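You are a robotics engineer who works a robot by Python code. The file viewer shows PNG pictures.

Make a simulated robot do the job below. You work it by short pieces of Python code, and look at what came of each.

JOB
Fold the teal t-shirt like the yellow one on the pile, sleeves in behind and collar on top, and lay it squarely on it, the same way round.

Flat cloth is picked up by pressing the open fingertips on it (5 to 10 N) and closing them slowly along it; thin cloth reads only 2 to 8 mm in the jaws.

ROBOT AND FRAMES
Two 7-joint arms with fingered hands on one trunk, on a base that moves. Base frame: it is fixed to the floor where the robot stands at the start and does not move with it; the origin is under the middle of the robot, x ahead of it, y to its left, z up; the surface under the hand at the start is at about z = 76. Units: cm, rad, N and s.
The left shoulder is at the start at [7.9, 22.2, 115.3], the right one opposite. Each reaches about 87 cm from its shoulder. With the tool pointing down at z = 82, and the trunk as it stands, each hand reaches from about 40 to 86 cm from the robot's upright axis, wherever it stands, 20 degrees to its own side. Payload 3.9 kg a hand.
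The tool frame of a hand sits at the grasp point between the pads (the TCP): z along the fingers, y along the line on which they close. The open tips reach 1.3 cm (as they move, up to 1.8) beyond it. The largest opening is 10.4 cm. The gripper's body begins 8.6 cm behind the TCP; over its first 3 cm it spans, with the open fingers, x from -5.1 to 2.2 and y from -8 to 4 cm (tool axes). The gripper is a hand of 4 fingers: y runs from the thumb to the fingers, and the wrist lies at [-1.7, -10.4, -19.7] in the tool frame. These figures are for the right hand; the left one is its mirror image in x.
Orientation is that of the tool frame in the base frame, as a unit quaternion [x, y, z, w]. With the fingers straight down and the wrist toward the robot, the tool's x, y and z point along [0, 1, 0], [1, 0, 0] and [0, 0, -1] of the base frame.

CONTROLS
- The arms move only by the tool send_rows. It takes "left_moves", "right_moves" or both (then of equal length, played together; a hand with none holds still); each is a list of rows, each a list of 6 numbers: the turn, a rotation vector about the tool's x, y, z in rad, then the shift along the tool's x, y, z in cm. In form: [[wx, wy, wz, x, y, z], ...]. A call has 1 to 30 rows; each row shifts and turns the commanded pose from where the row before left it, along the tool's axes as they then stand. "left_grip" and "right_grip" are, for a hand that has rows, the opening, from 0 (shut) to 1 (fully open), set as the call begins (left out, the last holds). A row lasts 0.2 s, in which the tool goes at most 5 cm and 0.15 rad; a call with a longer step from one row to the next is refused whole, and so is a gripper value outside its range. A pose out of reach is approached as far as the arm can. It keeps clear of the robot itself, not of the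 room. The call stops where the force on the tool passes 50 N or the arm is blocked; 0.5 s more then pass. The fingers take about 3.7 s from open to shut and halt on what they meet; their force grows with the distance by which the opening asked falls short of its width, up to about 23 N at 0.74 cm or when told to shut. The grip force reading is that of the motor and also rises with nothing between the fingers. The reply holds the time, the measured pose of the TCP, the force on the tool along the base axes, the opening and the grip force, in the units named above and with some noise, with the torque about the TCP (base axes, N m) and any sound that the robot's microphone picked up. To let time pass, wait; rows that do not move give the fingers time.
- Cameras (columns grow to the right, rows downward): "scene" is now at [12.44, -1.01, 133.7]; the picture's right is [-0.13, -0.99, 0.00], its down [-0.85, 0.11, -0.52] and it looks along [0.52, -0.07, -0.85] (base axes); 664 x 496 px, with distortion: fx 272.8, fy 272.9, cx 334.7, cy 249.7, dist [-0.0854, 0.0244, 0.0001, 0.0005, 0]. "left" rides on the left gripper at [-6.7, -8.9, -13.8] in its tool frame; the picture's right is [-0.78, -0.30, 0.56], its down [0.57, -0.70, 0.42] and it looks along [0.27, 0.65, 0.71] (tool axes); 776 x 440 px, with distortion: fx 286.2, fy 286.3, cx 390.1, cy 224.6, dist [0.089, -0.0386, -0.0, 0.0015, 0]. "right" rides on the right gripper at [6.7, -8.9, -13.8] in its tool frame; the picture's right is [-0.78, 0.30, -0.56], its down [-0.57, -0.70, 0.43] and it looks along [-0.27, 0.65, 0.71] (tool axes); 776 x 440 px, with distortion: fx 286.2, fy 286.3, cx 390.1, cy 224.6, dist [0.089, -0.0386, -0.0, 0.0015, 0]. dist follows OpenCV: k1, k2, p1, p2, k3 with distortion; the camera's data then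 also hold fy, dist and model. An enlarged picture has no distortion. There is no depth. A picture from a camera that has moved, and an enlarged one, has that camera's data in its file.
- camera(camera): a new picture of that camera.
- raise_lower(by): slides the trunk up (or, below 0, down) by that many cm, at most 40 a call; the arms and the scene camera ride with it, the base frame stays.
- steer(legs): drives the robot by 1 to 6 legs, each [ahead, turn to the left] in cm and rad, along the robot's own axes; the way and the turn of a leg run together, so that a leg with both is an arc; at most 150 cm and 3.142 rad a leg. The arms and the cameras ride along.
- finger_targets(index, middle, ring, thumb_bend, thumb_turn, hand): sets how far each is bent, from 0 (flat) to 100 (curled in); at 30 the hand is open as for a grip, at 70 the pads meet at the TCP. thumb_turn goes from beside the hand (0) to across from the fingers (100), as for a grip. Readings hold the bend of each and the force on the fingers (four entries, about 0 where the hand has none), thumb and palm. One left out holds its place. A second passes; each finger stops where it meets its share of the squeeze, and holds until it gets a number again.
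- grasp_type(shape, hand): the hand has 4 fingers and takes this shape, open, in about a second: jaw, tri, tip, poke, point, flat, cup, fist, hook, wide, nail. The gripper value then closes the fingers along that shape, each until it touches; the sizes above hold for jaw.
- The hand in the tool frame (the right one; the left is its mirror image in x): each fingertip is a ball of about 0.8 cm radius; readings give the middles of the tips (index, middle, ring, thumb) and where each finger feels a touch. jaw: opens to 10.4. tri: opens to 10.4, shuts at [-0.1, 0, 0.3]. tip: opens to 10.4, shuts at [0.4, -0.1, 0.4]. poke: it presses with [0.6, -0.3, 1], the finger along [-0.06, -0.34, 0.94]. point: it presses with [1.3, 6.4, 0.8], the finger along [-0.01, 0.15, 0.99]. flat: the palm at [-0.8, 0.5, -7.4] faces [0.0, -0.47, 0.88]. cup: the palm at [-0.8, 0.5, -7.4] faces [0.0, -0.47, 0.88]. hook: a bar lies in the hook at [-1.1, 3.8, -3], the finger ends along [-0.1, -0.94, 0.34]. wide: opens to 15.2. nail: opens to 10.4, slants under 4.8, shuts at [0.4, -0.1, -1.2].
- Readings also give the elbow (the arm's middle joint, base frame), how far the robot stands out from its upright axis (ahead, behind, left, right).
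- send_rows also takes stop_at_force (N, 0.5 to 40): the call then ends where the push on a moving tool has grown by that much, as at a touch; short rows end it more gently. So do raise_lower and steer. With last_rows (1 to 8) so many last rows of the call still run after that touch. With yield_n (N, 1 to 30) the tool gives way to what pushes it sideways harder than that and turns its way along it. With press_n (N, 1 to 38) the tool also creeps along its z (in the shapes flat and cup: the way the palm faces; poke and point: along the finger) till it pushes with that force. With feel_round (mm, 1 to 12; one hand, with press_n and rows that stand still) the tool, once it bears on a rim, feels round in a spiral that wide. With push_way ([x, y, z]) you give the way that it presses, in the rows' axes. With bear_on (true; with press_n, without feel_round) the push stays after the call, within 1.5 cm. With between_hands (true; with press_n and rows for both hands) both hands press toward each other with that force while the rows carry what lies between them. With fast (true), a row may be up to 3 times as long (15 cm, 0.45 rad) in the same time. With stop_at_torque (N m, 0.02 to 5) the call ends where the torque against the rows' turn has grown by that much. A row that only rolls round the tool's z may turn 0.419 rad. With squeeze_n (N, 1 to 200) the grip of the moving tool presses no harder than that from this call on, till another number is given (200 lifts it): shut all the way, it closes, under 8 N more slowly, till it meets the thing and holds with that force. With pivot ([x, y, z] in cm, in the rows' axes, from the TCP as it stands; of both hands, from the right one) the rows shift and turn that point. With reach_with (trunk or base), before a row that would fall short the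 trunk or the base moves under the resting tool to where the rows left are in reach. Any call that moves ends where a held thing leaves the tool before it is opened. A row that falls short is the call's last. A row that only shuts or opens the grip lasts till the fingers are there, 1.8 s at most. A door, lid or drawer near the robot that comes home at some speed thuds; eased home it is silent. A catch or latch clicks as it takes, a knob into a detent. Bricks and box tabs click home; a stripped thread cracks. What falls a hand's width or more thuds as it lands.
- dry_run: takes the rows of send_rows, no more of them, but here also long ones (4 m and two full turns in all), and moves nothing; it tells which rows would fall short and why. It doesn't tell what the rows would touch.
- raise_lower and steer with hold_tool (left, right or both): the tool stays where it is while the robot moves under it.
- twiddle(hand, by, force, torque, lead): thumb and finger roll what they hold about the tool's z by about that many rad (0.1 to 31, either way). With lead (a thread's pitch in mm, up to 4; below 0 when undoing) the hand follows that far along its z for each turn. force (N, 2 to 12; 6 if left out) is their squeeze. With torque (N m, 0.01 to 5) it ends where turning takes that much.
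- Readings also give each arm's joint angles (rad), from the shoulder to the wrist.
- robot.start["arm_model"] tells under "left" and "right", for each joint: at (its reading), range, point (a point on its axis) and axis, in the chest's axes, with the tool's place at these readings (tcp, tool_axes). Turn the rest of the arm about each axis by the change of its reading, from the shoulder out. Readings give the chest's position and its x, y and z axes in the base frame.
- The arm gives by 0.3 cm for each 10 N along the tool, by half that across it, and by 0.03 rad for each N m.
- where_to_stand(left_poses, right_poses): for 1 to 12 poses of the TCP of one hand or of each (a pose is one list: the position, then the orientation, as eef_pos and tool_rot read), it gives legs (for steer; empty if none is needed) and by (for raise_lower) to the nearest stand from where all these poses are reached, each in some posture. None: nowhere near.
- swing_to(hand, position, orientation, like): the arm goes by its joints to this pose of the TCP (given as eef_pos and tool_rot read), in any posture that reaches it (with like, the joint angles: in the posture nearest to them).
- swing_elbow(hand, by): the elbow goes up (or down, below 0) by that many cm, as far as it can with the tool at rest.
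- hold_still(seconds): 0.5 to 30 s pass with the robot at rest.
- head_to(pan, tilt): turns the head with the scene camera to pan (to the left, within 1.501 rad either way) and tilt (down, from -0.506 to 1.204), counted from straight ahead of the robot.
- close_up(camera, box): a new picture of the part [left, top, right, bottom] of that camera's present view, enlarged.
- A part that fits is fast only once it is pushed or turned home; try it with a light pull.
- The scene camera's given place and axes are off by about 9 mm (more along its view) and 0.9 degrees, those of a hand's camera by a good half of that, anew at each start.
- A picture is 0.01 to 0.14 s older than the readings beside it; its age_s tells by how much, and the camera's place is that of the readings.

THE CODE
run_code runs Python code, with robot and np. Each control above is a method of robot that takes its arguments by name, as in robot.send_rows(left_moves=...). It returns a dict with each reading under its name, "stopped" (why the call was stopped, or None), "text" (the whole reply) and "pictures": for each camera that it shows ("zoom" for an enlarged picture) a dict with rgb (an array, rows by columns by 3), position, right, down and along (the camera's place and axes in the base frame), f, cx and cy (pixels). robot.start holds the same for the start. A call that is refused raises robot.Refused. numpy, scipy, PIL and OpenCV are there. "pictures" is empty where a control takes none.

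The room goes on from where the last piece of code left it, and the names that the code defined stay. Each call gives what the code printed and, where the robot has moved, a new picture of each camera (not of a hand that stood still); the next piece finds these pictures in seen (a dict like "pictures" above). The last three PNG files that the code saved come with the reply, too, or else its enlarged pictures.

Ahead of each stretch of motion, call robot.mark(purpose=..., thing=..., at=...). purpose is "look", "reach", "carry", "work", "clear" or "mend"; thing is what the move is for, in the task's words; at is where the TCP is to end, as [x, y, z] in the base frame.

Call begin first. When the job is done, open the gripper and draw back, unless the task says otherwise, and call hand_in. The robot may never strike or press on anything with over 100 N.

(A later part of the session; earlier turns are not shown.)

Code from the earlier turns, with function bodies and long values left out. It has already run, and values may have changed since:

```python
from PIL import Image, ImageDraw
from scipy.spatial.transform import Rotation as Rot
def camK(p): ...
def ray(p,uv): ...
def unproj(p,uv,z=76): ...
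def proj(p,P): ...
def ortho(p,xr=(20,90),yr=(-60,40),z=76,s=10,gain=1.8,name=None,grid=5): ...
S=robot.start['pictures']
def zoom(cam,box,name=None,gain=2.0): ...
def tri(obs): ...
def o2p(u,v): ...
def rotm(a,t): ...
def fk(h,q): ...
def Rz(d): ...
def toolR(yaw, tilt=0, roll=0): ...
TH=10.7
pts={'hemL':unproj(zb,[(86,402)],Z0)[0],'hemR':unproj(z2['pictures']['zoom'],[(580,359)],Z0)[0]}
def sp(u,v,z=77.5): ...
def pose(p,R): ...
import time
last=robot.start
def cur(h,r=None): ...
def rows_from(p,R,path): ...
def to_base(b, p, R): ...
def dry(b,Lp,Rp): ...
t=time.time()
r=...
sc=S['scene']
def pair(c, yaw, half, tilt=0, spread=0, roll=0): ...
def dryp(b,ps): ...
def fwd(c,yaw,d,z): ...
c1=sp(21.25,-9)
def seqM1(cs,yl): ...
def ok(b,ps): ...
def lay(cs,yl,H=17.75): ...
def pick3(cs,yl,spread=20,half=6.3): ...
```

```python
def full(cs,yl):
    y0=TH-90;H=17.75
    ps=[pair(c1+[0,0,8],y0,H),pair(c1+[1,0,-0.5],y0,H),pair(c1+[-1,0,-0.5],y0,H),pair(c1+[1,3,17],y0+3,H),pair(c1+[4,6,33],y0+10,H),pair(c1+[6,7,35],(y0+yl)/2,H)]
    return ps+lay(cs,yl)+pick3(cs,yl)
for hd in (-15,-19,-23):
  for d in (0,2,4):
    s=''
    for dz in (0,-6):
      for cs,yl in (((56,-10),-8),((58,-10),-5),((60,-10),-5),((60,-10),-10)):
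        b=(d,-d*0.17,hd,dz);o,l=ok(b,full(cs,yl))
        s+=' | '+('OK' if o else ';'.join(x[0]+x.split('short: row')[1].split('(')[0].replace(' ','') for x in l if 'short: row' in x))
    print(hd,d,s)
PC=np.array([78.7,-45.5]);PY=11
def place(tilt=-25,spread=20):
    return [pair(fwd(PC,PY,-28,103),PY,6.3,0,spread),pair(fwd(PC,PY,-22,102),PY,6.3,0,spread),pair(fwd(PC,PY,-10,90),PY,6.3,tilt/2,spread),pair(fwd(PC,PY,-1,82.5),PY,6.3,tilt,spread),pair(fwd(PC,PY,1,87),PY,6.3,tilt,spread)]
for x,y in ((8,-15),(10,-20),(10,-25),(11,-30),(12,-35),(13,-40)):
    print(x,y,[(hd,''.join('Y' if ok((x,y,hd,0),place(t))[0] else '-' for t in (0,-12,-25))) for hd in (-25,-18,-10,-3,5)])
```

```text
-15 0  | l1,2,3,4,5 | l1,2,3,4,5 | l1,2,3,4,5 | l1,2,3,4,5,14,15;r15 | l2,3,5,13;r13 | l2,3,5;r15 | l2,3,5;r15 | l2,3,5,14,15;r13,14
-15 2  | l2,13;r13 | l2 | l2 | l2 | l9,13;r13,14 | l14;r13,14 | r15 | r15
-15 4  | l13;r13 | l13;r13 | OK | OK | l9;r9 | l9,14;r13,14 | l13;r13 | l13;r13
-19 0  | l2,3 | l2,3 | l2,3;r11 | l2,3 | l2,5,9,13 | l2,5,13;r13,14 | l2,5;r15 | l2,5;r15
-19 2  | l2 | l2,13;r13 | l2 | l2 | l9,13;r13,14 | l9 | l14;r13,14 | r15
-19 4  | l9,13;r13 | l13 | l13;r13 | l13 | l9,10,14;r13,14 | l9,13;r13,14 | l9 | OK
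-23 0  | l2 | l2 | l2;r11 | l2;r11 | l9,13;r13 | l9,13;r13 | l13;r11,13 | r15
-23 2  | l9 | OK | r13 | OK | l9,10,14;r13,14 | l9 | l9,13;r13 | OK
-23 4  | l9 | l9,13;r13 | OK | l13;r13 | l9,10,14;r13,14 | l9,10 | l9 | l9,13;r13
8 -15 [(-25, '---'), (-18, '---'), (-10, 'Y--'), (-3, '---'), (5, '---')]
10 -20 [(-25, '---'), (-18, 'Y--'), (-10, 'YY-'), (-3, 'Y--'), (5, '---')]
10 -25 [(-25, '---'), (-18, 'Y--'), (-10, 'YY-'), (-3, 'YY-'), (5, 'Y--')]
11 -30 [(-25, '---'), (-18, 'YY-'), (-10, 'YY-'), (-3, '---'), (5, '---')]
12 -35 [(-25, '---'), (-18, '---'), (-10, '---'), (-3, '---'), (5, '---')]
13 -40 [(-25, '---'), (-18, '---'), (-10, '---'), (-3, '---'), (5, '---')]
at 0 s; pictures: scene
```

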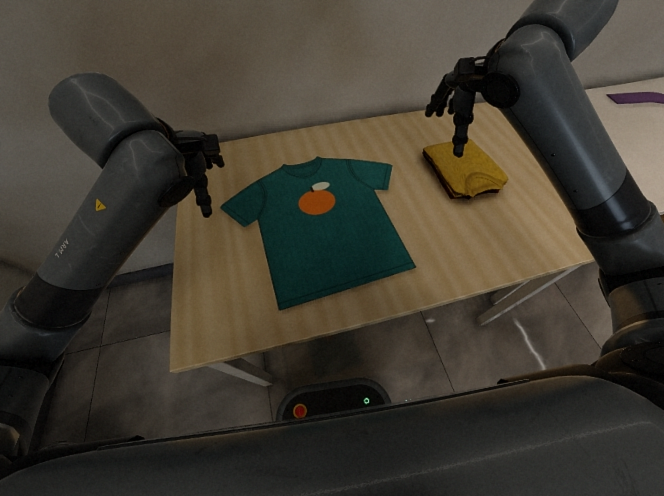

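```python
for b,cs,yl in (((4,-.7,-19,0),(58,-10),-5),((2,-.3,-19,-6),(60,-10),-10),((2,-.3,-19,-6),(60,-10),-5)):
    print(b,dryp(b,full(cs,yl)))
for b in ((12,-35,-3,0),(13,-40,5,0),(11,-30,-3,0)):
    for t in (0,-25): print(b,t,dryp(b,place(t)))
```

```text
(4, -0.7, -19, 0) ['left hand would fall short: row 13 (row 13: the arm would meet the other arm; short by 2.0 cm and 0.122 rad; another posture of the arm reaches the last pose; with reach_with the robot looks for a place from which the rows are in reach)']
(2, -0.3, -19, -6) ['right hand would fall short: row 15 (row 15: the arm would meet the other arm; short by 4.6 cm and 0.0 rad; another posture of the arm reaches the last pose; with reach_with the robot looks for a place from which the rows are in reach)']
(2, -0.3, -19, -6) ['left hand would fall short: row 13 (row 13: the arm would meet the other arm; short by 0.7 cm and 0.052 rad; another posture of the arm reaches the last pose; with reach_with the robot looks for a place from which the rows are in reach)', 'right hand would fall short: row 13, 14 (row 13: the arm would meet the other arm; short by 1.4 cm and 0.14 rad; another posture of the arm reaches the last pose; with reach_with the robot looks for a place from which the rows are in reach)']
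(12, -35, -3, 0) 0 ['right hand would fall short: row 1 (row 1: joint 4, 6 at its end (1 is at the shoulder); short by 3.9 cm and 0.157 rad; another posture of the arm reaches the last pose; with reach_with the robot looks for a place from which the rows are in reach)']
(12, -35, -3, 0) -25 ['left hand would fall short: row 4 (row 4: the arm would meet the other arm; short by 2.1 cm and 0.035 rad; another posture of the arm reaches the last pose; with reach_with the robot looks for a place from which the rows are in reach)', 'right hand would fall short: row 1 (row 1: joint 4, 6 at its end (1 is at the shoulder); short by 3.9 cm and 0.157 rad; another posture of the arm reaches the last pose; with reach_with the robot looks for a place from which the rows are in reach)']
(13, -40, 5, 0) 0 ['right hand would fall short: row 1, 2 (row 1: joint 4, 6 at its end (1 is at the shoulder); short by 8.5 cm and 0.227 rad; another posture of the arm reaches the last pose; with reach_with the robot looks for a place from which the rows are in reach)']
(13, -40, 5, 0) -25 ['right hand would fall short: row 1, 2, 4 (row 1: joint 4, 6 at its end (1 is at the shoulder); short by 8.5 cm and 0.227 rad; another posture of the arm reaches the last pose; with reach_with the robot looks for a place from which the rows are in reach)']
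(11, -30, -3, 0) 0 ['right hand would fall short: row 3, 4, 5 (row 3: joint 1, 2 at its end (1 is at the shoulder); short by 0.7 cm and 0.0 rad; another posture of the arm reaches the last pose; with reach_with the robot looks for a place from which the rows are in reach)']
(11, -30, -3, 0) -25 ['right hand would fall short: row 3, 4, 5 (row 3: joint 1, 2 at its end (1 is at the shoulder); short by 3.3 cm and 0.035 rad; another posture of the arm reaches the last pose; with reach_with the robot looks for a place from which the rows are in reach)']
at 0 s; pictures: scene
```

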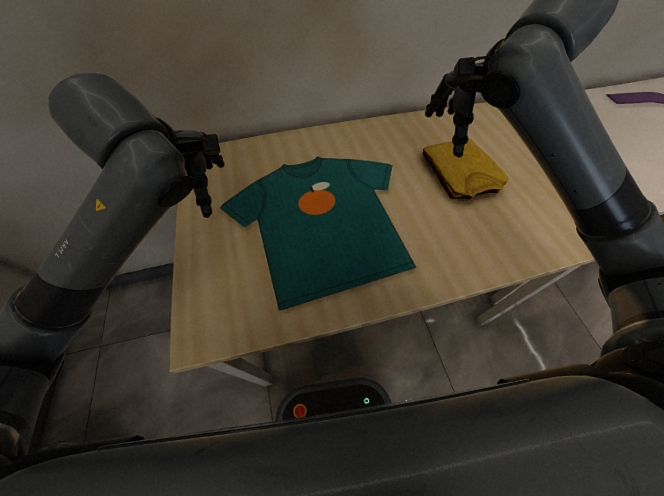

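```python
from scipy.interpolate import CubicSpline, PchipInterpolator
from scipy.spatial.transform import Slerp
def show(r,extra=()):
    print('t',r['time_s'],'stopped',r['stopped'],'base',r.get('robot x, y, heading'),'chest z',r['chest position'][2])
    for h in ('left','right'):
        p,R=cur(h,r)
        print(h,np.round(p,2),'yaw %.1f'%np.degrees(np.arctan2(R[1,1],R[0,1])),'z',np.round(R[:,2],2),'F',r[h+'_wrist_force'],'w',r[h+'_grip_width'],'gf',r[h+'_gripper_force'],'elbow',r[h+'_elbow'])
        print('   tips',r[h+'_fingertips'],'ff',r[h+'_finger forces'],'q',r[h+'_joint angles'])
    for k in r:
        if any(w in k for w in ('sound','heard','touch','note')): print(k,r[k])
def resample(fn,vmax=4.0,wmax=0.12,ease=True,nmin=3):
    # fn(t)-> list of (p,R), one for each hand; returns lists of poses with bounded steps
    T=np.linspace(0,1,241);P=[fn(t) for t in T]
    d=[max(max(np.linalg.norm(b[0]-a[0])/vmax,Rot.from_matrix(a[1].T@b[1]).magnitude()/wmax) for a,b in zip(P[i],P[i+1])) for i in range(len(T)-1)]
    s=np.r_[0,np.cumsum(d)]+np.arange(len(T))*1e-9
    n=max(nmin,int(np.ceil(s[-1]))+(2 if ease else 0))
    w=np.ones(n)
    if ease and n>=5: w[0]=w[-1]=0.35;w[1]=w[-2]=0.75
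    ts=np.interp(np.cumsum(w)/w.sum()*s[-1],s,T)
    Q=[fn(t) for t in ts]
    return [[q[k] for q in Q] for k in range(len(Q[0]))]
def curve(wps):
    n=len(wps);t=np.linspace(0,1,n)
    f=PchipInterpolator(t,np.array([w[0] for w in wps]));sl=Slerp(t,Rot.from_matrix(np.array([w[1] for w in wps])))
    return lambda x:(f(x),sl(np.clip(x,0,1)).as_matrix())
def send(L=None,Rr=None,check=True,**kw):
    global last
    a={}
    if L is not None:a['left_moves']=rows_from(*cur('left'),L)
    if Rr is not None:a['right_moves']=rows_from(*cur('right'),Rr)
    if check:
        d=robot.dry_run(**a)
        if not d['text'].startswith('every'):
            print('NOT SENT',d['text']);return None
    last=robot.send_rows(**a,**kw);show(last);return last
def go(Lw=None,Rw=None,vmax=4.0,wmax=0.12,**kw):
    fs=[curve([cur(h)]+w) for h,w in (('left',Lw),('right',Rw)) if w]
    ps=resample(lambda t:[f(t) for f in fs],vmax,wmax)
    print('rows',len(ps[0]))
    return send(ps[0] if Lw else None,ps[-1] if Rw else None,**kw)
robot.mark(purpose='reach',thing='teal t-shirt, right fold line at shoulder and hem',at=list(map(float,sp(39,-9,82))))
last=robot.steer(legs=[[3.5,-0.384]]);show(last)
Lg,Rg=pair(c1,TH-90,17.75)
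pl,_=cur('left');pr,_=cur('right')
midL=((pl+Lg[0])/2+[0,0,3],toolR(-52));midR=((pr+Rg[0])/2+[2,0,2],toolR(-52))
r=go([midL,(Lg[0]+[0,0,5],Lg[1])],[midR,(Rg[0]+[0,0,5],Rg[1])],left_grip=0.45,right_grip=0.45)
```

```text
t 1.9 stopped None base [3.51, -0.94, -0.375] chest z 115.07
left [56.84 -3.82 98.11] yaw -21.5 z [-0.01  0.   -1.  ] F [-0.2, 0.1, 0.1] w 10.37 gf 0.0 elbow [38.98, 28.99, 97.91]
   tips [[-1.21, 5.86, 0.37], [1.09, 6.06, 0.36], [3.49, 6.11, -0.04], [0.04, -6.01, 0.05]] ff [0.0, 0.1, 0.0, 0.0, 0.1, 0.1] q [0.469, 0.789, -0.419, 2.372, 0.569, -1.794, 0.925]
right [ 43.88 -45.97 103.19] yaw -21.6 z [ 0.01 -0.   -1.  ] F [-0.2, -0.2, -0.1] w 10.37 gf 0.0 elbow [5.99, -49.69, 101.7]
   tips [[1.2, 5.93, 0.28], [-1.15, 6.03, 0.38], [-3.59, 6.02, 0.05], [0.01, -5.98, 0.07]] ff [0.0, 0.2, 0.0, 0.1, 0.1, 0.0] q [0.445, 0.956, -0.112, 2.241, 0.834, -1.71, 0.709]
rows 12
t 5.5 stopped None base [3.51, -0.95, -0.376] chest z 115.1
left [76.31 -9.45 82.51] yaw -79.2 z [ 0. -0. -1.] F [-0.2, 0.0, 0.2] w 4.64 gf 0.1 elbow [45.22, 18.49, 102.42]
   tips [[-0.98, 3.02, 0.42], [1.05, 3.11, 0.36], [3.18, 3.08, 0.02], [0.07, -3.22, 0.35]] ff [0.0, 0.1, 0.1, 0.1, 0.0, 0.0] q [0.873, 0.586, -0.534, 1.091, 1.281, -1.173, -0.698]
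right [ 41.48 -16.06  82.57] yaw -79.4 z [-0.  0. -1.] F [0.0, -0.1, -0.1] w 4.64 gf 0.0 elbow [27.49, -39.1, 108.79]
   tips [[1.02, 3.13, 0.42], [-1.02, 3.09, 0.4], [-3.19, 3.1, 0.13], [0.04, -3.17, 0.33]] ff [0.0, 0.0, 0.0, 0.1, 0.0, 0.0] q [1.262, 0.487, -1.576, 2.096, 1.028, -2.011, 2.885]
at 6 s; pictures: scene, right, left
```

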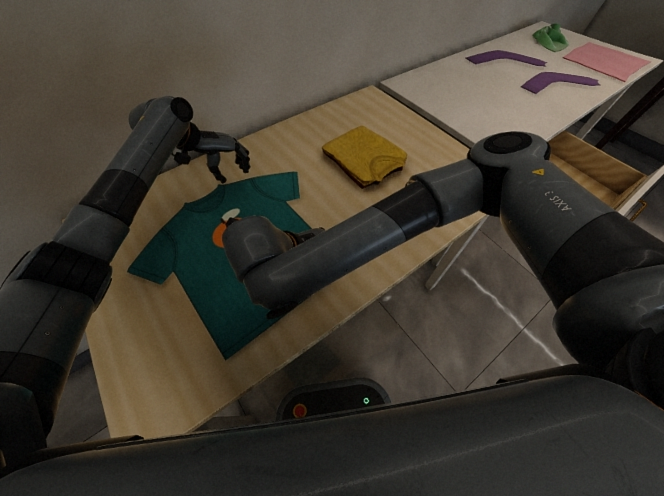

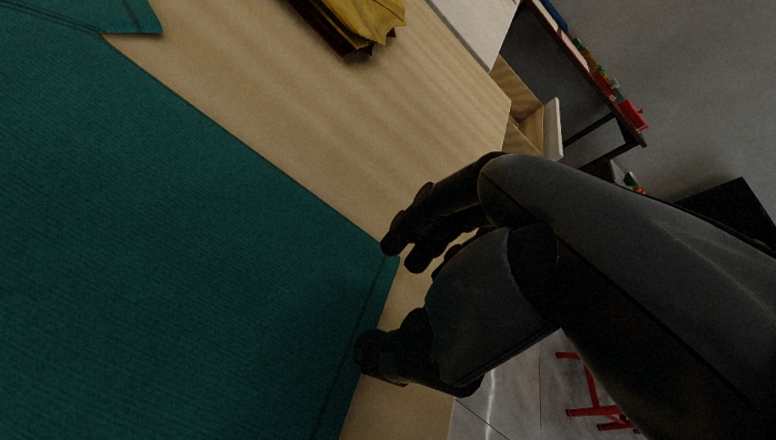

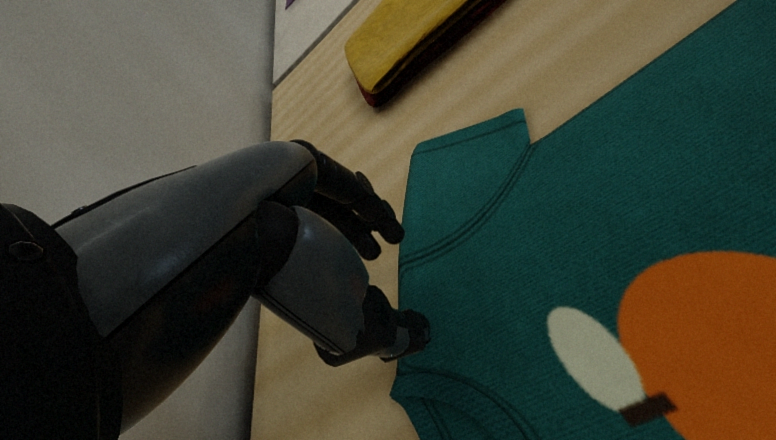

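```python
P1={k:v for k,v in seen.items()}
def ov(p,name,xr,yr,z=76.4,s=20,marks=(),gain=2.2,grid=5):
    I=ortho(p,xr,yr,z,s,gain,None,grid);D=ImageDraw.Draw(I)
    for m in marks:
        u=(yr[1]-m[1])*s;v=(xr[1]-m[0])*s;D.ellipse([u-3,v-3,u+3,v+3],outline=(255,0,0),width=2)
    if name:I.save(name)
    return I
def tips(h,r=None):
    r=r or last;p,R=cur(h,r);return [p+R@np.array(t) for t in r[h+'_fingertips']]
mk=list(pts.values())+tips('left')+tips('right')
ov(seen['left'],'a.png',(55,90),(-32,12),marks=mk)
ov(seen['right'],'b.png',(30,70),(-32,12),marks=mk)
zp2=zoom('scene',[310,115,420,200],'c.png',2.2)
zl=zoom('left',[330,0,510,120]);zr=zoom('right',[270,0,420,80])
```

```text
at 6 s; pictures: a.png, b.png, c.png
```

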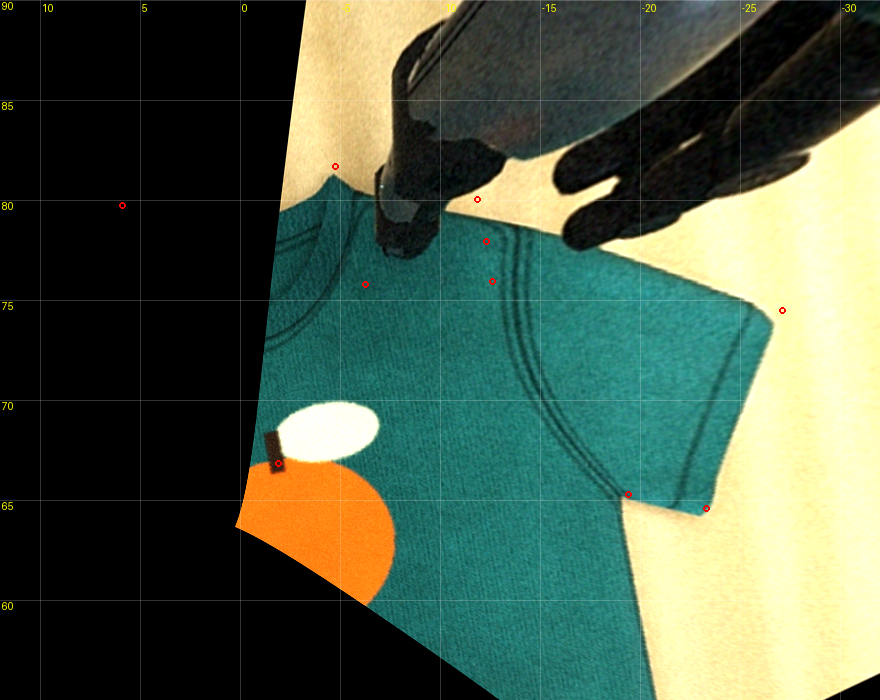

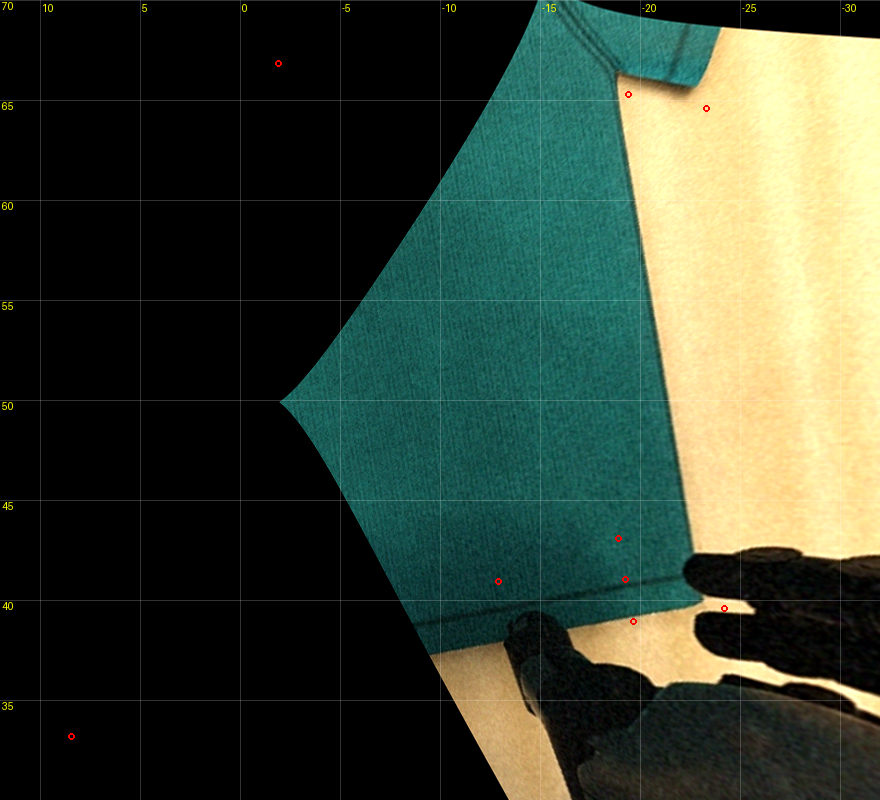

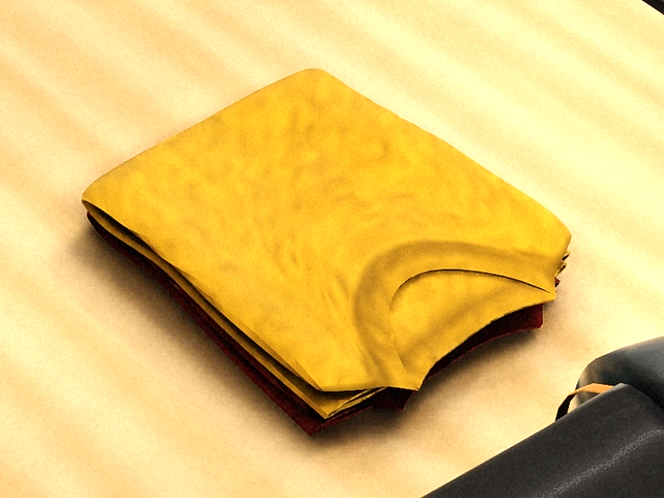

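```python
def tipview(h,name,box=None):
    box=box or ([320,190,500,400] if h=='right' else [276,190,456,400])
    z=zoom(h,box);I=Image.fromarray(np.clip(z['rgb'].astype(float)*3.2,0,255).astype(np.uint8));D=ImageDraw.Draw(I)
    for t in tips(h):
        u,v=proj(z,t)[0];r=0.8*z['f']/((t-z['position'])@z['along']);D.ellipse([u-r,v-r,u+r,v+r],outline=(255,0,0))
    I.save(name);return z
tipview('left','a.png');tipview('right','b.png')
I=Image.new('RGB',(776,886));I.paste(Image.fromarray(np.clip(zl['rgb']*2.4,0,255).astype(np.uint8)),(0,0));I.paste(Image.fromarray(np.clip(zr['rgb']*2.4,0,255).astype(np.uint8)),(0,443));I.save('c.png');print(zl['rgb'].shape,zr['rgb'].shape)
```

```text
(443, 776, 3) (443, 776, 3)
at 6 s; pictures: a.png, b.png, c.png
```

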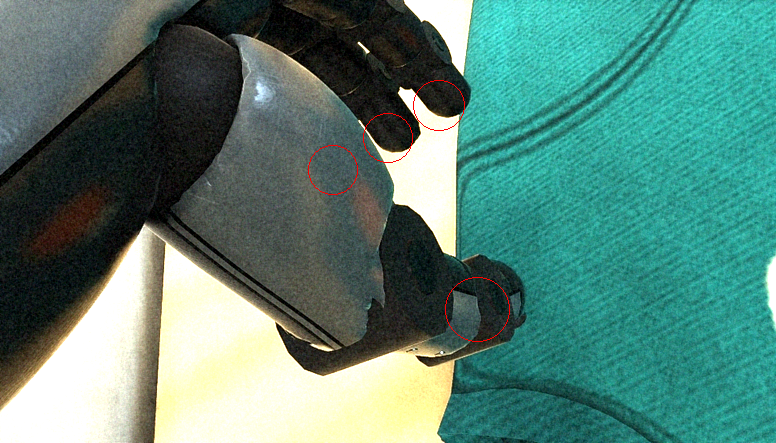

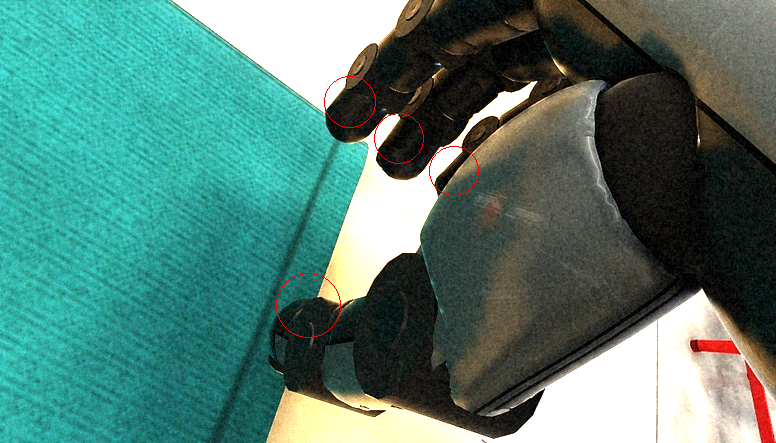

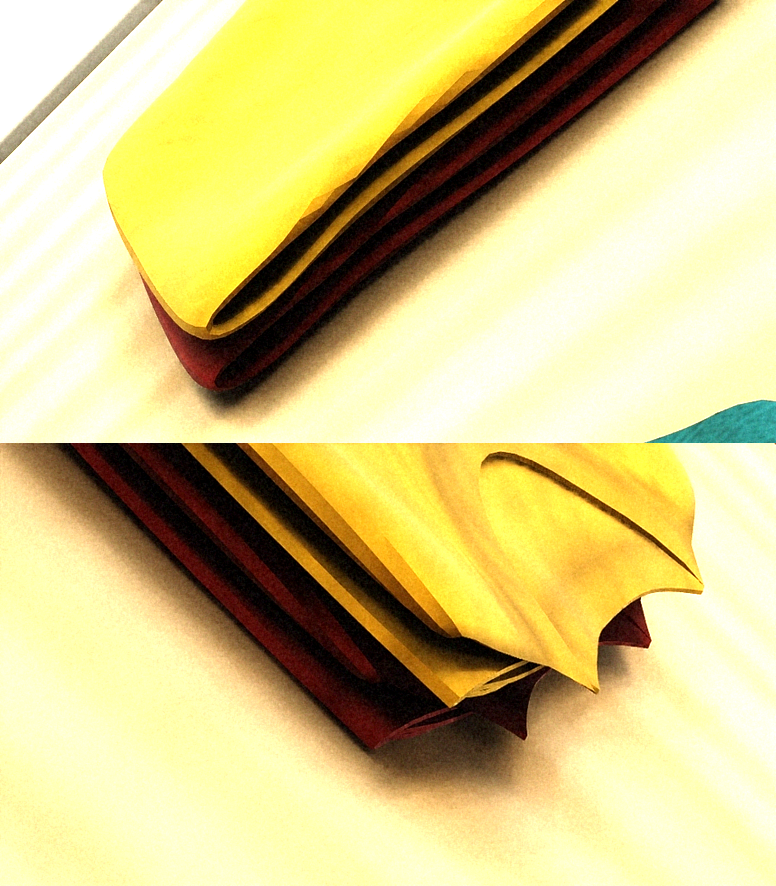

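```python
Rg1=toolR(TH-90)
gl=sp(38.5,-8.5,78.8);gr=sp(4.2,-8.5,78.8)
robot.mark(purpose='reach',thing='teal t-shirt, right fold line at shoulder and hem',at=list(map(float,sp(38.5,-8.5,77.3))))
go([(gl,Rg1)],[(gr,Rg1)],vmax=2.0)
Z=[[0,0,0,0,0,0]]
last=robot.send_rows(left_moves=Z*6,right_moves=Z*6,press_n=7);show(last);print(last['text'][:300])
```

```text
rows 4
t 6.8 stopped None base [3.51, -0.95, -0.376] chest z 115.01
left [75.75 -9.02 78.8 ] yaw -79.2 z [-0.01  0.   -1.  ] F [-0.2, -0.3, 0.1] w 4.64 gf 0.0 elbow [44.61, 18.31, 101.12]
   tips [[-0.98, 3.02, 0.42], [1.05, 3.11, 0.36], [3.18, 3.08, 0.02], [0.07, -3.22, 0.35]] ff [0.0, 0.0, 0.0, 0.1, 0.0, 0.0] q [0.84, 0.56, -0.545, 1.047, 1.278, -1.129, -0.744]
right [ 42.08 -15.53  78.79] yaw -79.4 z [ 0.   -0.01 -1.  ] F [0.3, 0.0, -0.6] w 4.64 gf 0.1 elbow [28.3, -37.61, 108.71]
   tips [[1.02, 3.13, 0.42], [-1.02, 3.09, 0.4], [-3.19, 3.1, 0.13], [0.04, -3.17, 0.33]] ff [0.0, 0.0, 0.0, 0.1, 0.0, 0.0] q [1.29, 0.431, -1.682, 2.007, 1.012, -1.908, 2.913]
t 8.5 stopped None base [3.51, -0.95, -0.376] chest z 115.01
left [75.78 -8.98 77.21] yaw -79.2 z [-0.  0. -1.] F [0.0, 0.2, 0.6] w 4.64 gf 0.1 elbow [44.5, 17.71, 100.91]
   tips [[-0.98, 3.02, 0.42], [1.05, 3.11, 0.36], [3.18, 3.08, 0.02], [0.07, -3.22, 0.35]] ff [0.0, 0.0, 0.0, 0.0, 0.0, 0.0] q [0.84, 0.538, -0.55, 0.997, 1.279, -1.103, -0.782]
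right [ 42.14 -15.53  77.57] yaw -79.4 z [ 0.01 -0.   -1.  ] F [-0.6, -0.9, 7.6] w 4.64 gf 0.0 elbow [28.21, -37.4, 108.1]
   tips [[1.02, 3.13, 0.42], [-1.12, 3.18, 0.27], [-3.19, 3.1, 0.13], [0.04, -3.17, 0.33]] ff [0.0, 0.0, 0.0, 0.0, 0.0, 0.0] q [1.272, 0.421, -1.702, 1.981, 0.988, -1.887, 2.911]
time_s: 8.5
left_eef_pos: [75.78, -8.98, 77.21]
left_tool_rot: [0.996, 0.094, -0.002, -0.001]
left_wrist_force: [0.0, 0.2, 0.6]
left_mean force: [-0.16, 0.07, 0.15]
left_ft_torque: [0.01, -0.02, 0.01]
left_grip_width: 4.64
left_gripper_force: 0.1
left_shape: jaw
left_bend: [52.0, 52.0, 52.0, 52.0, 1
at 9 s; pictures: scene, right, left
```

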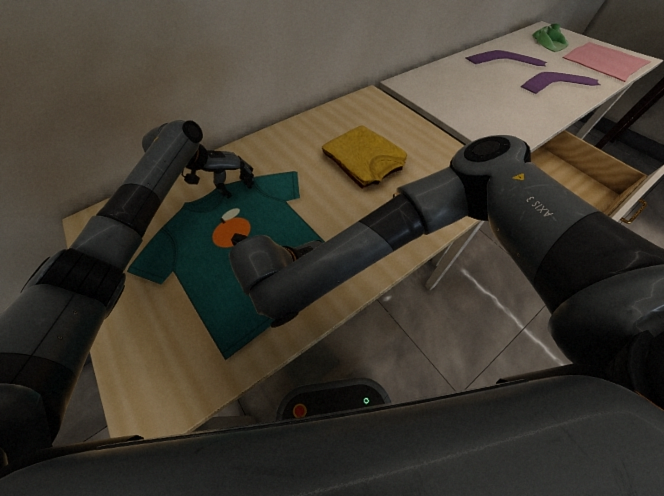

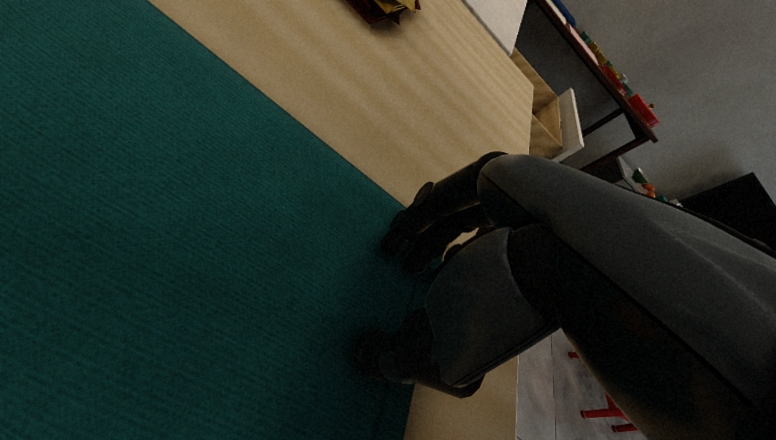

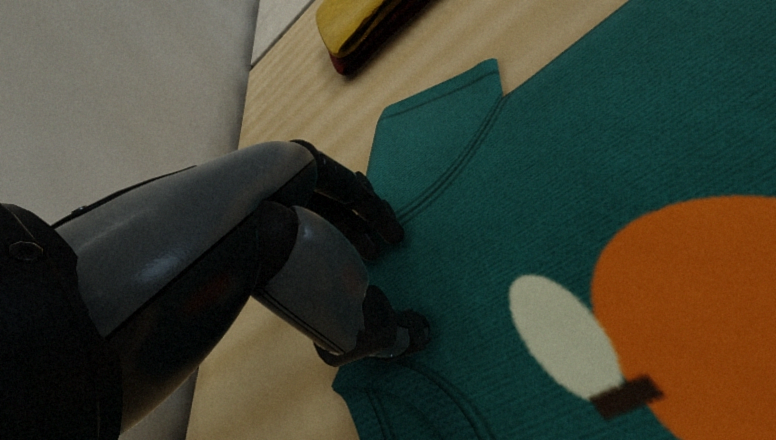

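```python
last=robot.send_rows(left_moves=Z*5,right_moves=Z*5,press_n=7);show(last)
if last['left_wrist_force'][2]>4.5 and last['right_wrist_force'][2]>4.5:
    robot.mark(purpose='work',thing='teal t-shirt, pinch on the fold line',at=list(map(float,cur('left')[0])))
    last=robot.send_rows(left_moves=Z*11,right_moves=Z*11,press_n=7,left_grip=0,right_grip=0);show(last)
    zoom('left',[276,170,496,400],'a.png',3.2);zoom('right',[280,170,500,400],'b.png',3.2)
```

```text
t 9.7 stopped None base [3.51, -0.95, -0.376] chest z 114.99
left [75.8  -9.04 77.05] yaw -79.2 z [-0. -0. -1.] F [-0.5, 0.7, 7.9] w 4.68 gf 0.1 elbow [44.5, 17.5, 100.79]
   tips [[-0.98, 3.02, 0.42], [1.05, 3.11, 0.36], [3.18, 3.08, 0.02], [0.07, -3.22, 0.35]] ff [0.0, 0.0, 0.0, 0.1, 0.0, 0.1] q [0.843, 0.531, -0.55, 0.983, 1.279, -1.096, -0.791]
right [ 42.1  -15.51  77.57] yaw -79.4 z [ 0.01 -0.   -1.  ] F [0.7, -0.6, 6.3] w 4.68 gf 0.1 elbow [28.21, -37.41, 108.01]
   tips [[1.02, 3.13, 0.42], [-1.09, 3.1, 0.36], [-3.19, 3.1, 0.13], [0.04, -3.17, 0.33]] ff [0.1, 0.0, 0.1, 0.0, 0.0, 0.0] q [1.272, 0.419, -1.702, 1.979, 0.986, -1.887, 2.911]
t 14.4 stopped None base [3.51, -0.95, -0.376] chest z 114.98
left [75.78 -9.2  77.2 ] yaw -79.3 z [ 0. -0. -1.] F [-2.0, 0.0, 7.4] w 0.0 gf 23.2 elbow [44.5, 17.5, 100.79]
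   tips [[-0.72, 0.4, 0.43], [1.07, 0.38, 0.46], [2.86, 0.13, 0.1], [0.06, -1.16, 0.37]] ff [0.0, 0.0, 0.0, 0.0, 0.0, 0.0] q [0.841, 0.531, -0.55, 0.988, 1.278, -1.098, -0.785]
right [ 42.1  -15.48  77.61] yaw -79.4 z [ 0.01 -0.   -1.  ] F [1.1, -0.3, 5.4] w 0.0 gf 23.1 elbow [28.18, -37.31, 107.99]
   tips [[0.71, 0.36, 0.38], [-1.17, 0.39, 0.39], [-2.88, -0.02, 0.08], [-0.18, -1.08, 0.3]] ff [0.1, 0.0, 0.1, 0.1, 0.0, 0.1] q [1.272, 0.417, -1.702, 1.977, 0.986, -1.89, 2.911]
at 14 s; pictures: scene, right, left, a.png, b.png
```

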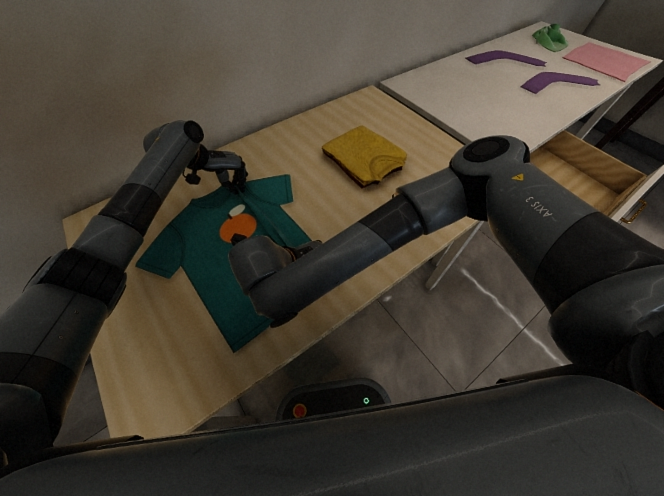

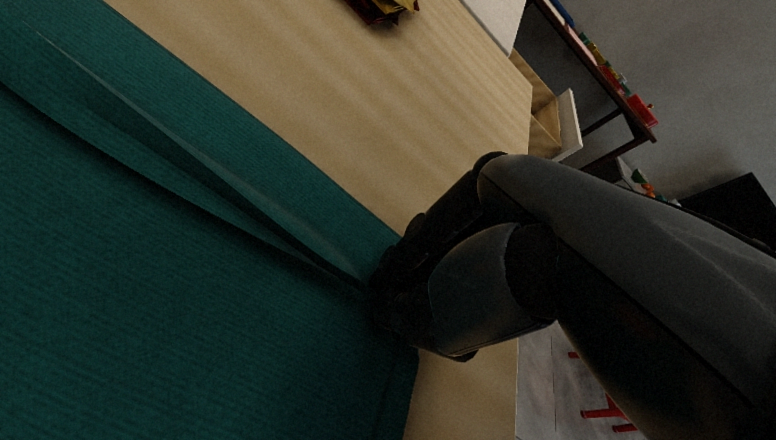

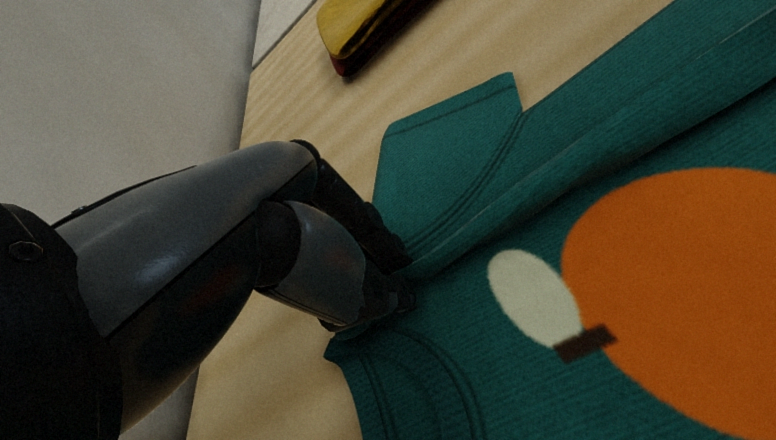

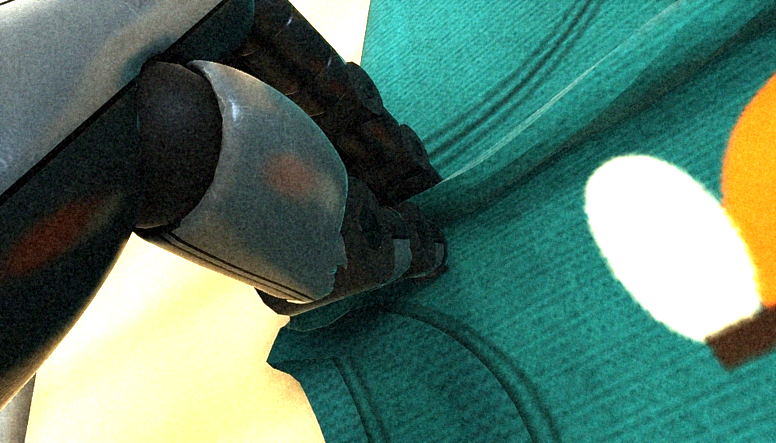

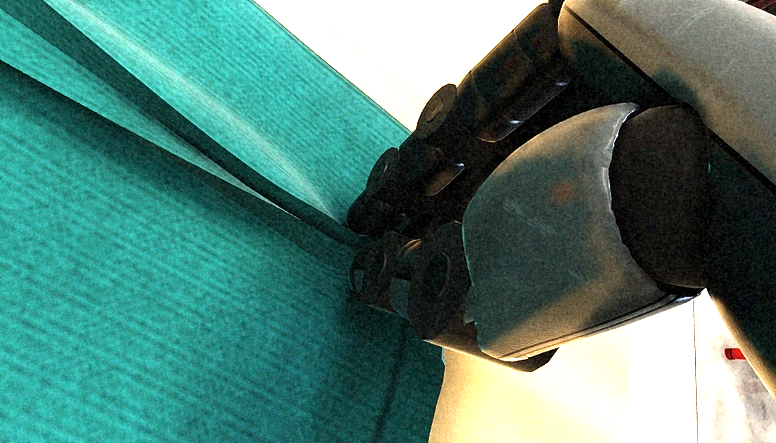

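```python
def pair_state():
    (pl,Rl),(pr,Rr_)=cur('left'),cur('right');d=pl-pr
    return (pl+pr)/2,np.degrees(np.arctan2(d[1],d[0]))-90,np.linalg.norm(d[:2])/2
def pair_path(keys,vmax=3.0,wmax=0.1,ease=True):
    # keys: rows of [x,y,z,yaw,half,tilt,spread,roll]; starts from the present poses (residual blended out)
    K=np.array(keys,float);d=np.r_[0,np.cumsum([max(np.linalg.norm(b[:3]-a[:3]),abs(b[3]-a[3])*0.3,abs(b[5]-a[5])*0.3,abs(b[4]-a[4]),0.1) for a,b in zip(K,K[1:])])]
    f=PchipInterpolator(d/d[-1],K)
    def raw(t):
        k=f(t);return pair(k[:3],k[3],k[4],k[5],k[6],k[7])
    r0=raw(0);res=[(cur(h)[0]-r0[i][0],Rot.from_matrix(r0[i][1].T@cur(h)[1]).as_rotvec()) for i,h in enumerate(('left','right'))]
    def fn(t):
        w=max(0,1-t*1.5);return [(p+w*res[i][0],R@Rot.from_rotvec(w*res[i][1]).as_matrix()) for i,(p,R) in enumerate(raw(t))]
    return resample(fn,vmax,wmax,ease)
c,yw,H=pair_state();print(c,yw,H)
K0=[*c,yw,H,0,0,0]
K1=[c[0]-0.5,c[1]+4,c[2]+14,yw,H,0,0,0]
robot.mark(purpose='work',thing='teal t-shirt, lift by the fold line',at=[75.3,-5.2,91.4])
L,Rr=pair_path([K0,[c[0],c[1]+0.3,c[2]+4,yw,H,0,0,0],K1],vmax=2.5);print(len(L));r=send(L,Rr)
```

```text
[ 58.94  -12.34   77.405] -79.43787471334586 17.130242263318987
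8
t 16.3 stopped None base [3.51, -0.95, -0.376] chest z 115.03
left [75.38 -5.07 90.97] yaw -79.6 z [-0.  0. -1.] F [-0.4, -0.1, -0.2] w 0.0 gf 23.7 elbow [45.41, 23.09, 104.11]
   tips [[-0.72, 0.4, 0.43], [1.13, 0.52, 0.54], [2.86, 0.13, 0.1], [0.06, -1.16, 0.37]] ff [0.1, 0.1, 0.0, 0.0, 0.0, 0.1] q [0.843, 0.747, -0.433, 1.326, 1.342, -1.342, -0.599]
right [ 41.63 -11.48  91.13] yaw -79.3 z [-0.  0. -1.] F [0.4, 0.0, -0.3] w 0.0 gf 23.3 elbow [30.59, -33.92, 122.91]
   tips [[0.71, 0.36, 0.38], [-1.17, 0.39, 0.39], [-2.88, -0.02, 0.08], [-0.09, -1.04, 0.38]] ff [0.1, 0.0, 0.1, 0.0, 0.0, 0.0] q [1.763, 0.435, -1.604, 2.117, 1.524, -1.831, 3.009]
at 16 s; pictures: scene, right, left
```

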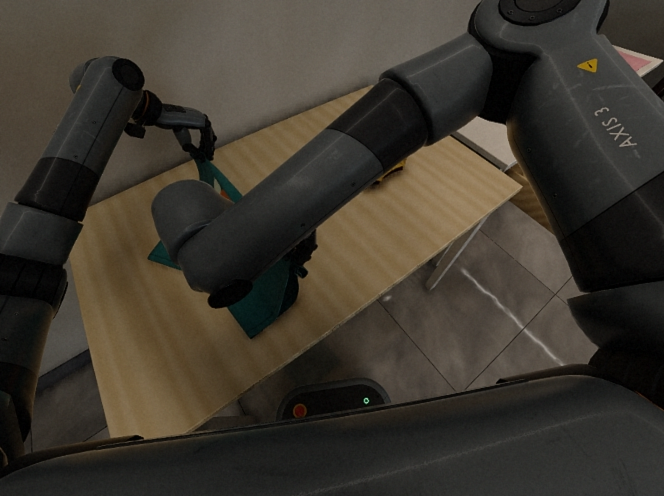

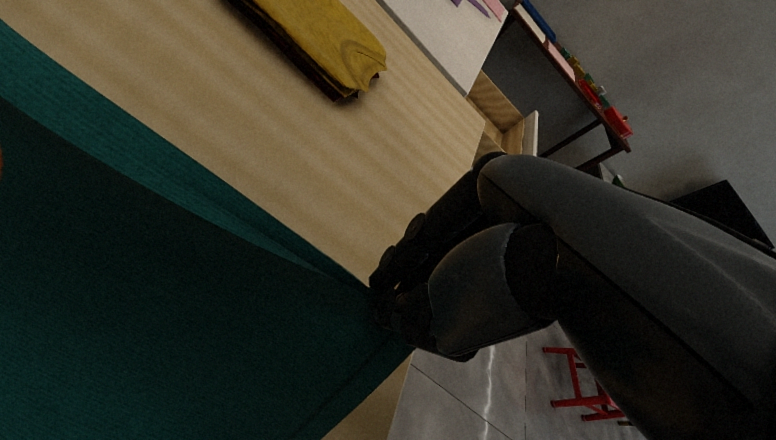

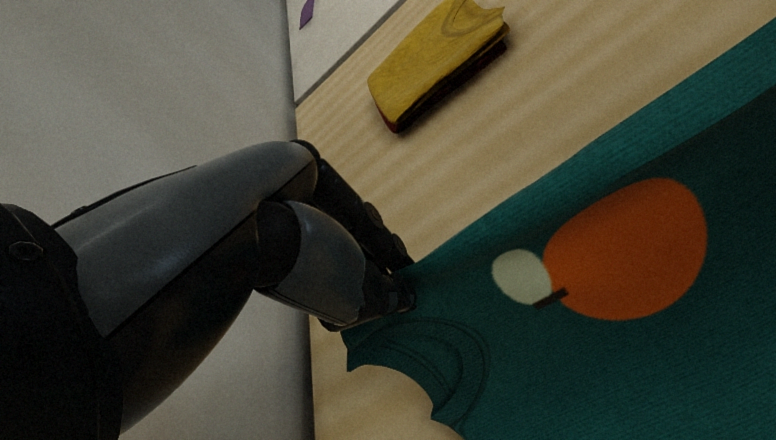

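```python
zoom('scene',[190,240,330,345],'a.png',3.5);zoom('scene',[150,110,290,215],'b.png',3)
P2=dict(seen)
c,yw,H=pair_state();H=17.13
CS=np.array([59.5,-10.]);YL=-7
top=fwd(CS,YL,13,113)
keys=[[*c,yw,H,0,0,0],[61,-5,105,yw+4,H,0,0,0],[64,-4,113,yw+22,H,0,0,0],[69,-8,113,-35,H,0,0,0],[*top,YL,H,0,0,0]]
L,Rr=pair_path(keys,vmax=3,wmax=0.08);print(len(L))
print(robot.dry_run(left_moves=rows_from(*cur('left'),L),right_moves=rows_from(*cur('right'),Rr))['text'])
```

```text
23
every row is in reach
left fingertips at the last pose, as now bent (base frame): [[74.7, 4.6, 112.6], [75.0, 6.3, 112.4], [74.8, 8.2, 112.9], [73.2, 5.5, 112.6]]
right fingertips at the last pose, as now bent (base frame): [[70.9, -27.9, 112.5], [70.7, -29.7, 112.5], [70.1, -31.4, 112.8], [69.4, -28.5, 112.6]]
at 17 s; pictures: scene, a.png, b.png
```

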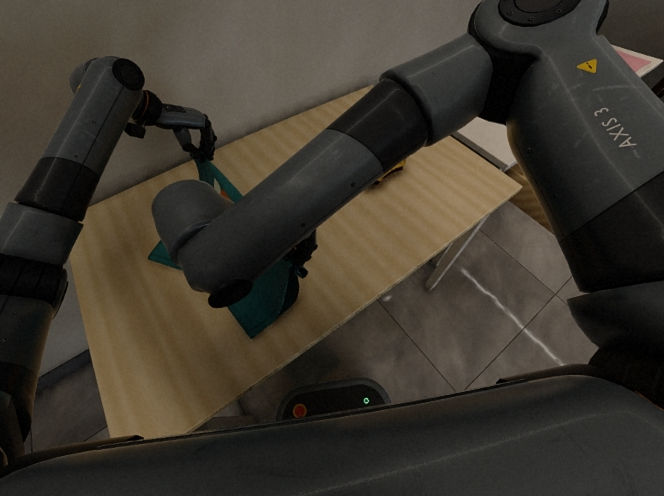

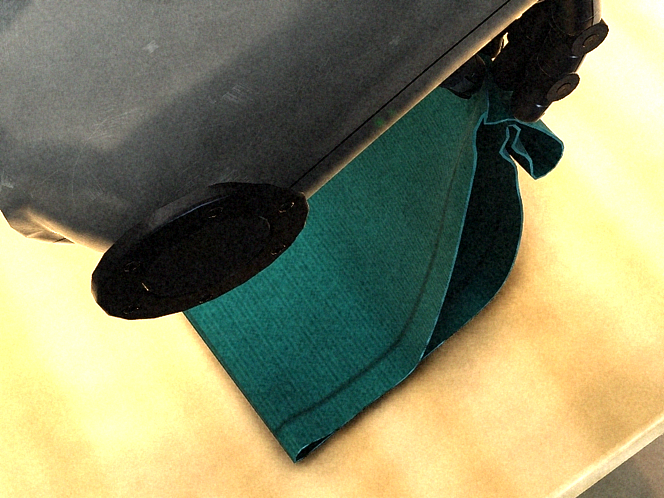

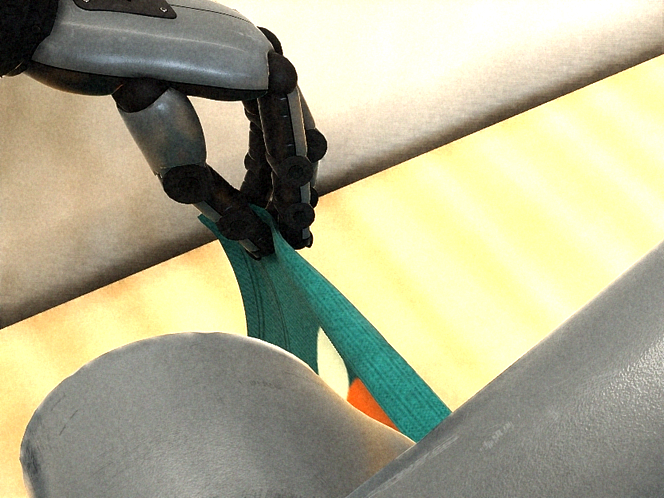

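```python
zoom('scene',[275,245,325,300],'a.png',4.5)
```

```text
at 17 s; pictures: a.png
```

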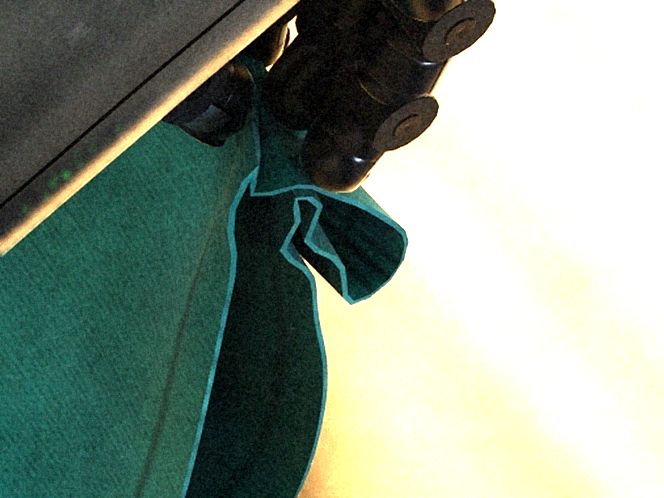

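```python
robot.mark(purpose='work',thing='teal t-shirt, lift and turn by the fold line',at=list(map(float,L[-1][0])))
r=send(L,Rr)
zoom('scene',[150,60,470,300],'a.png',2.6)
```

```text
t 22.8 stopped None base [3.51, -0.95, -0.376] chest z 115.02
left [ 74.41   5.33 112.94] yaw -7.3 z [ 0.  0. -1.] F [-0.2, -0.2, -0.5] w 0.0 gf 22.5 elbow [45.29, 29.6, 111.89]
   tips [[-0.72, 0.4, 0.43], [1.13, 0.52, 0.54], [2.86, 0.13, 0.1], [0.19, -1.07, 0.34]] ff [0.0, 0.1, 0.0, 0.1, 0.0, 0.1] q [0.953, 1.073, -0.375, 1.777, 0.927, -1.73, 0.812]
right [ 70.38 -28.5  112.96] yaw -7.0 z [-0. -0. -1.] F [0.0, 0.2, -0.2] w 0.0 gf 23.6 elbow [26.1, -38.69, 129.0]
   tips [[0.71, 0.36, 0.38], [-1.12, 0.32, 0.42], [-2.88, -0.02, 0.08], [-0.09, -1.04, 0.38]] ff [0.1, 0.0, 0.0, 0.0, 0.0, 0.1] q [1.906, 0.703, -1.56, 1.253, 1.583, -1.066, 0.759]
at 23 s; pictures: scene, right, left, a.png
```

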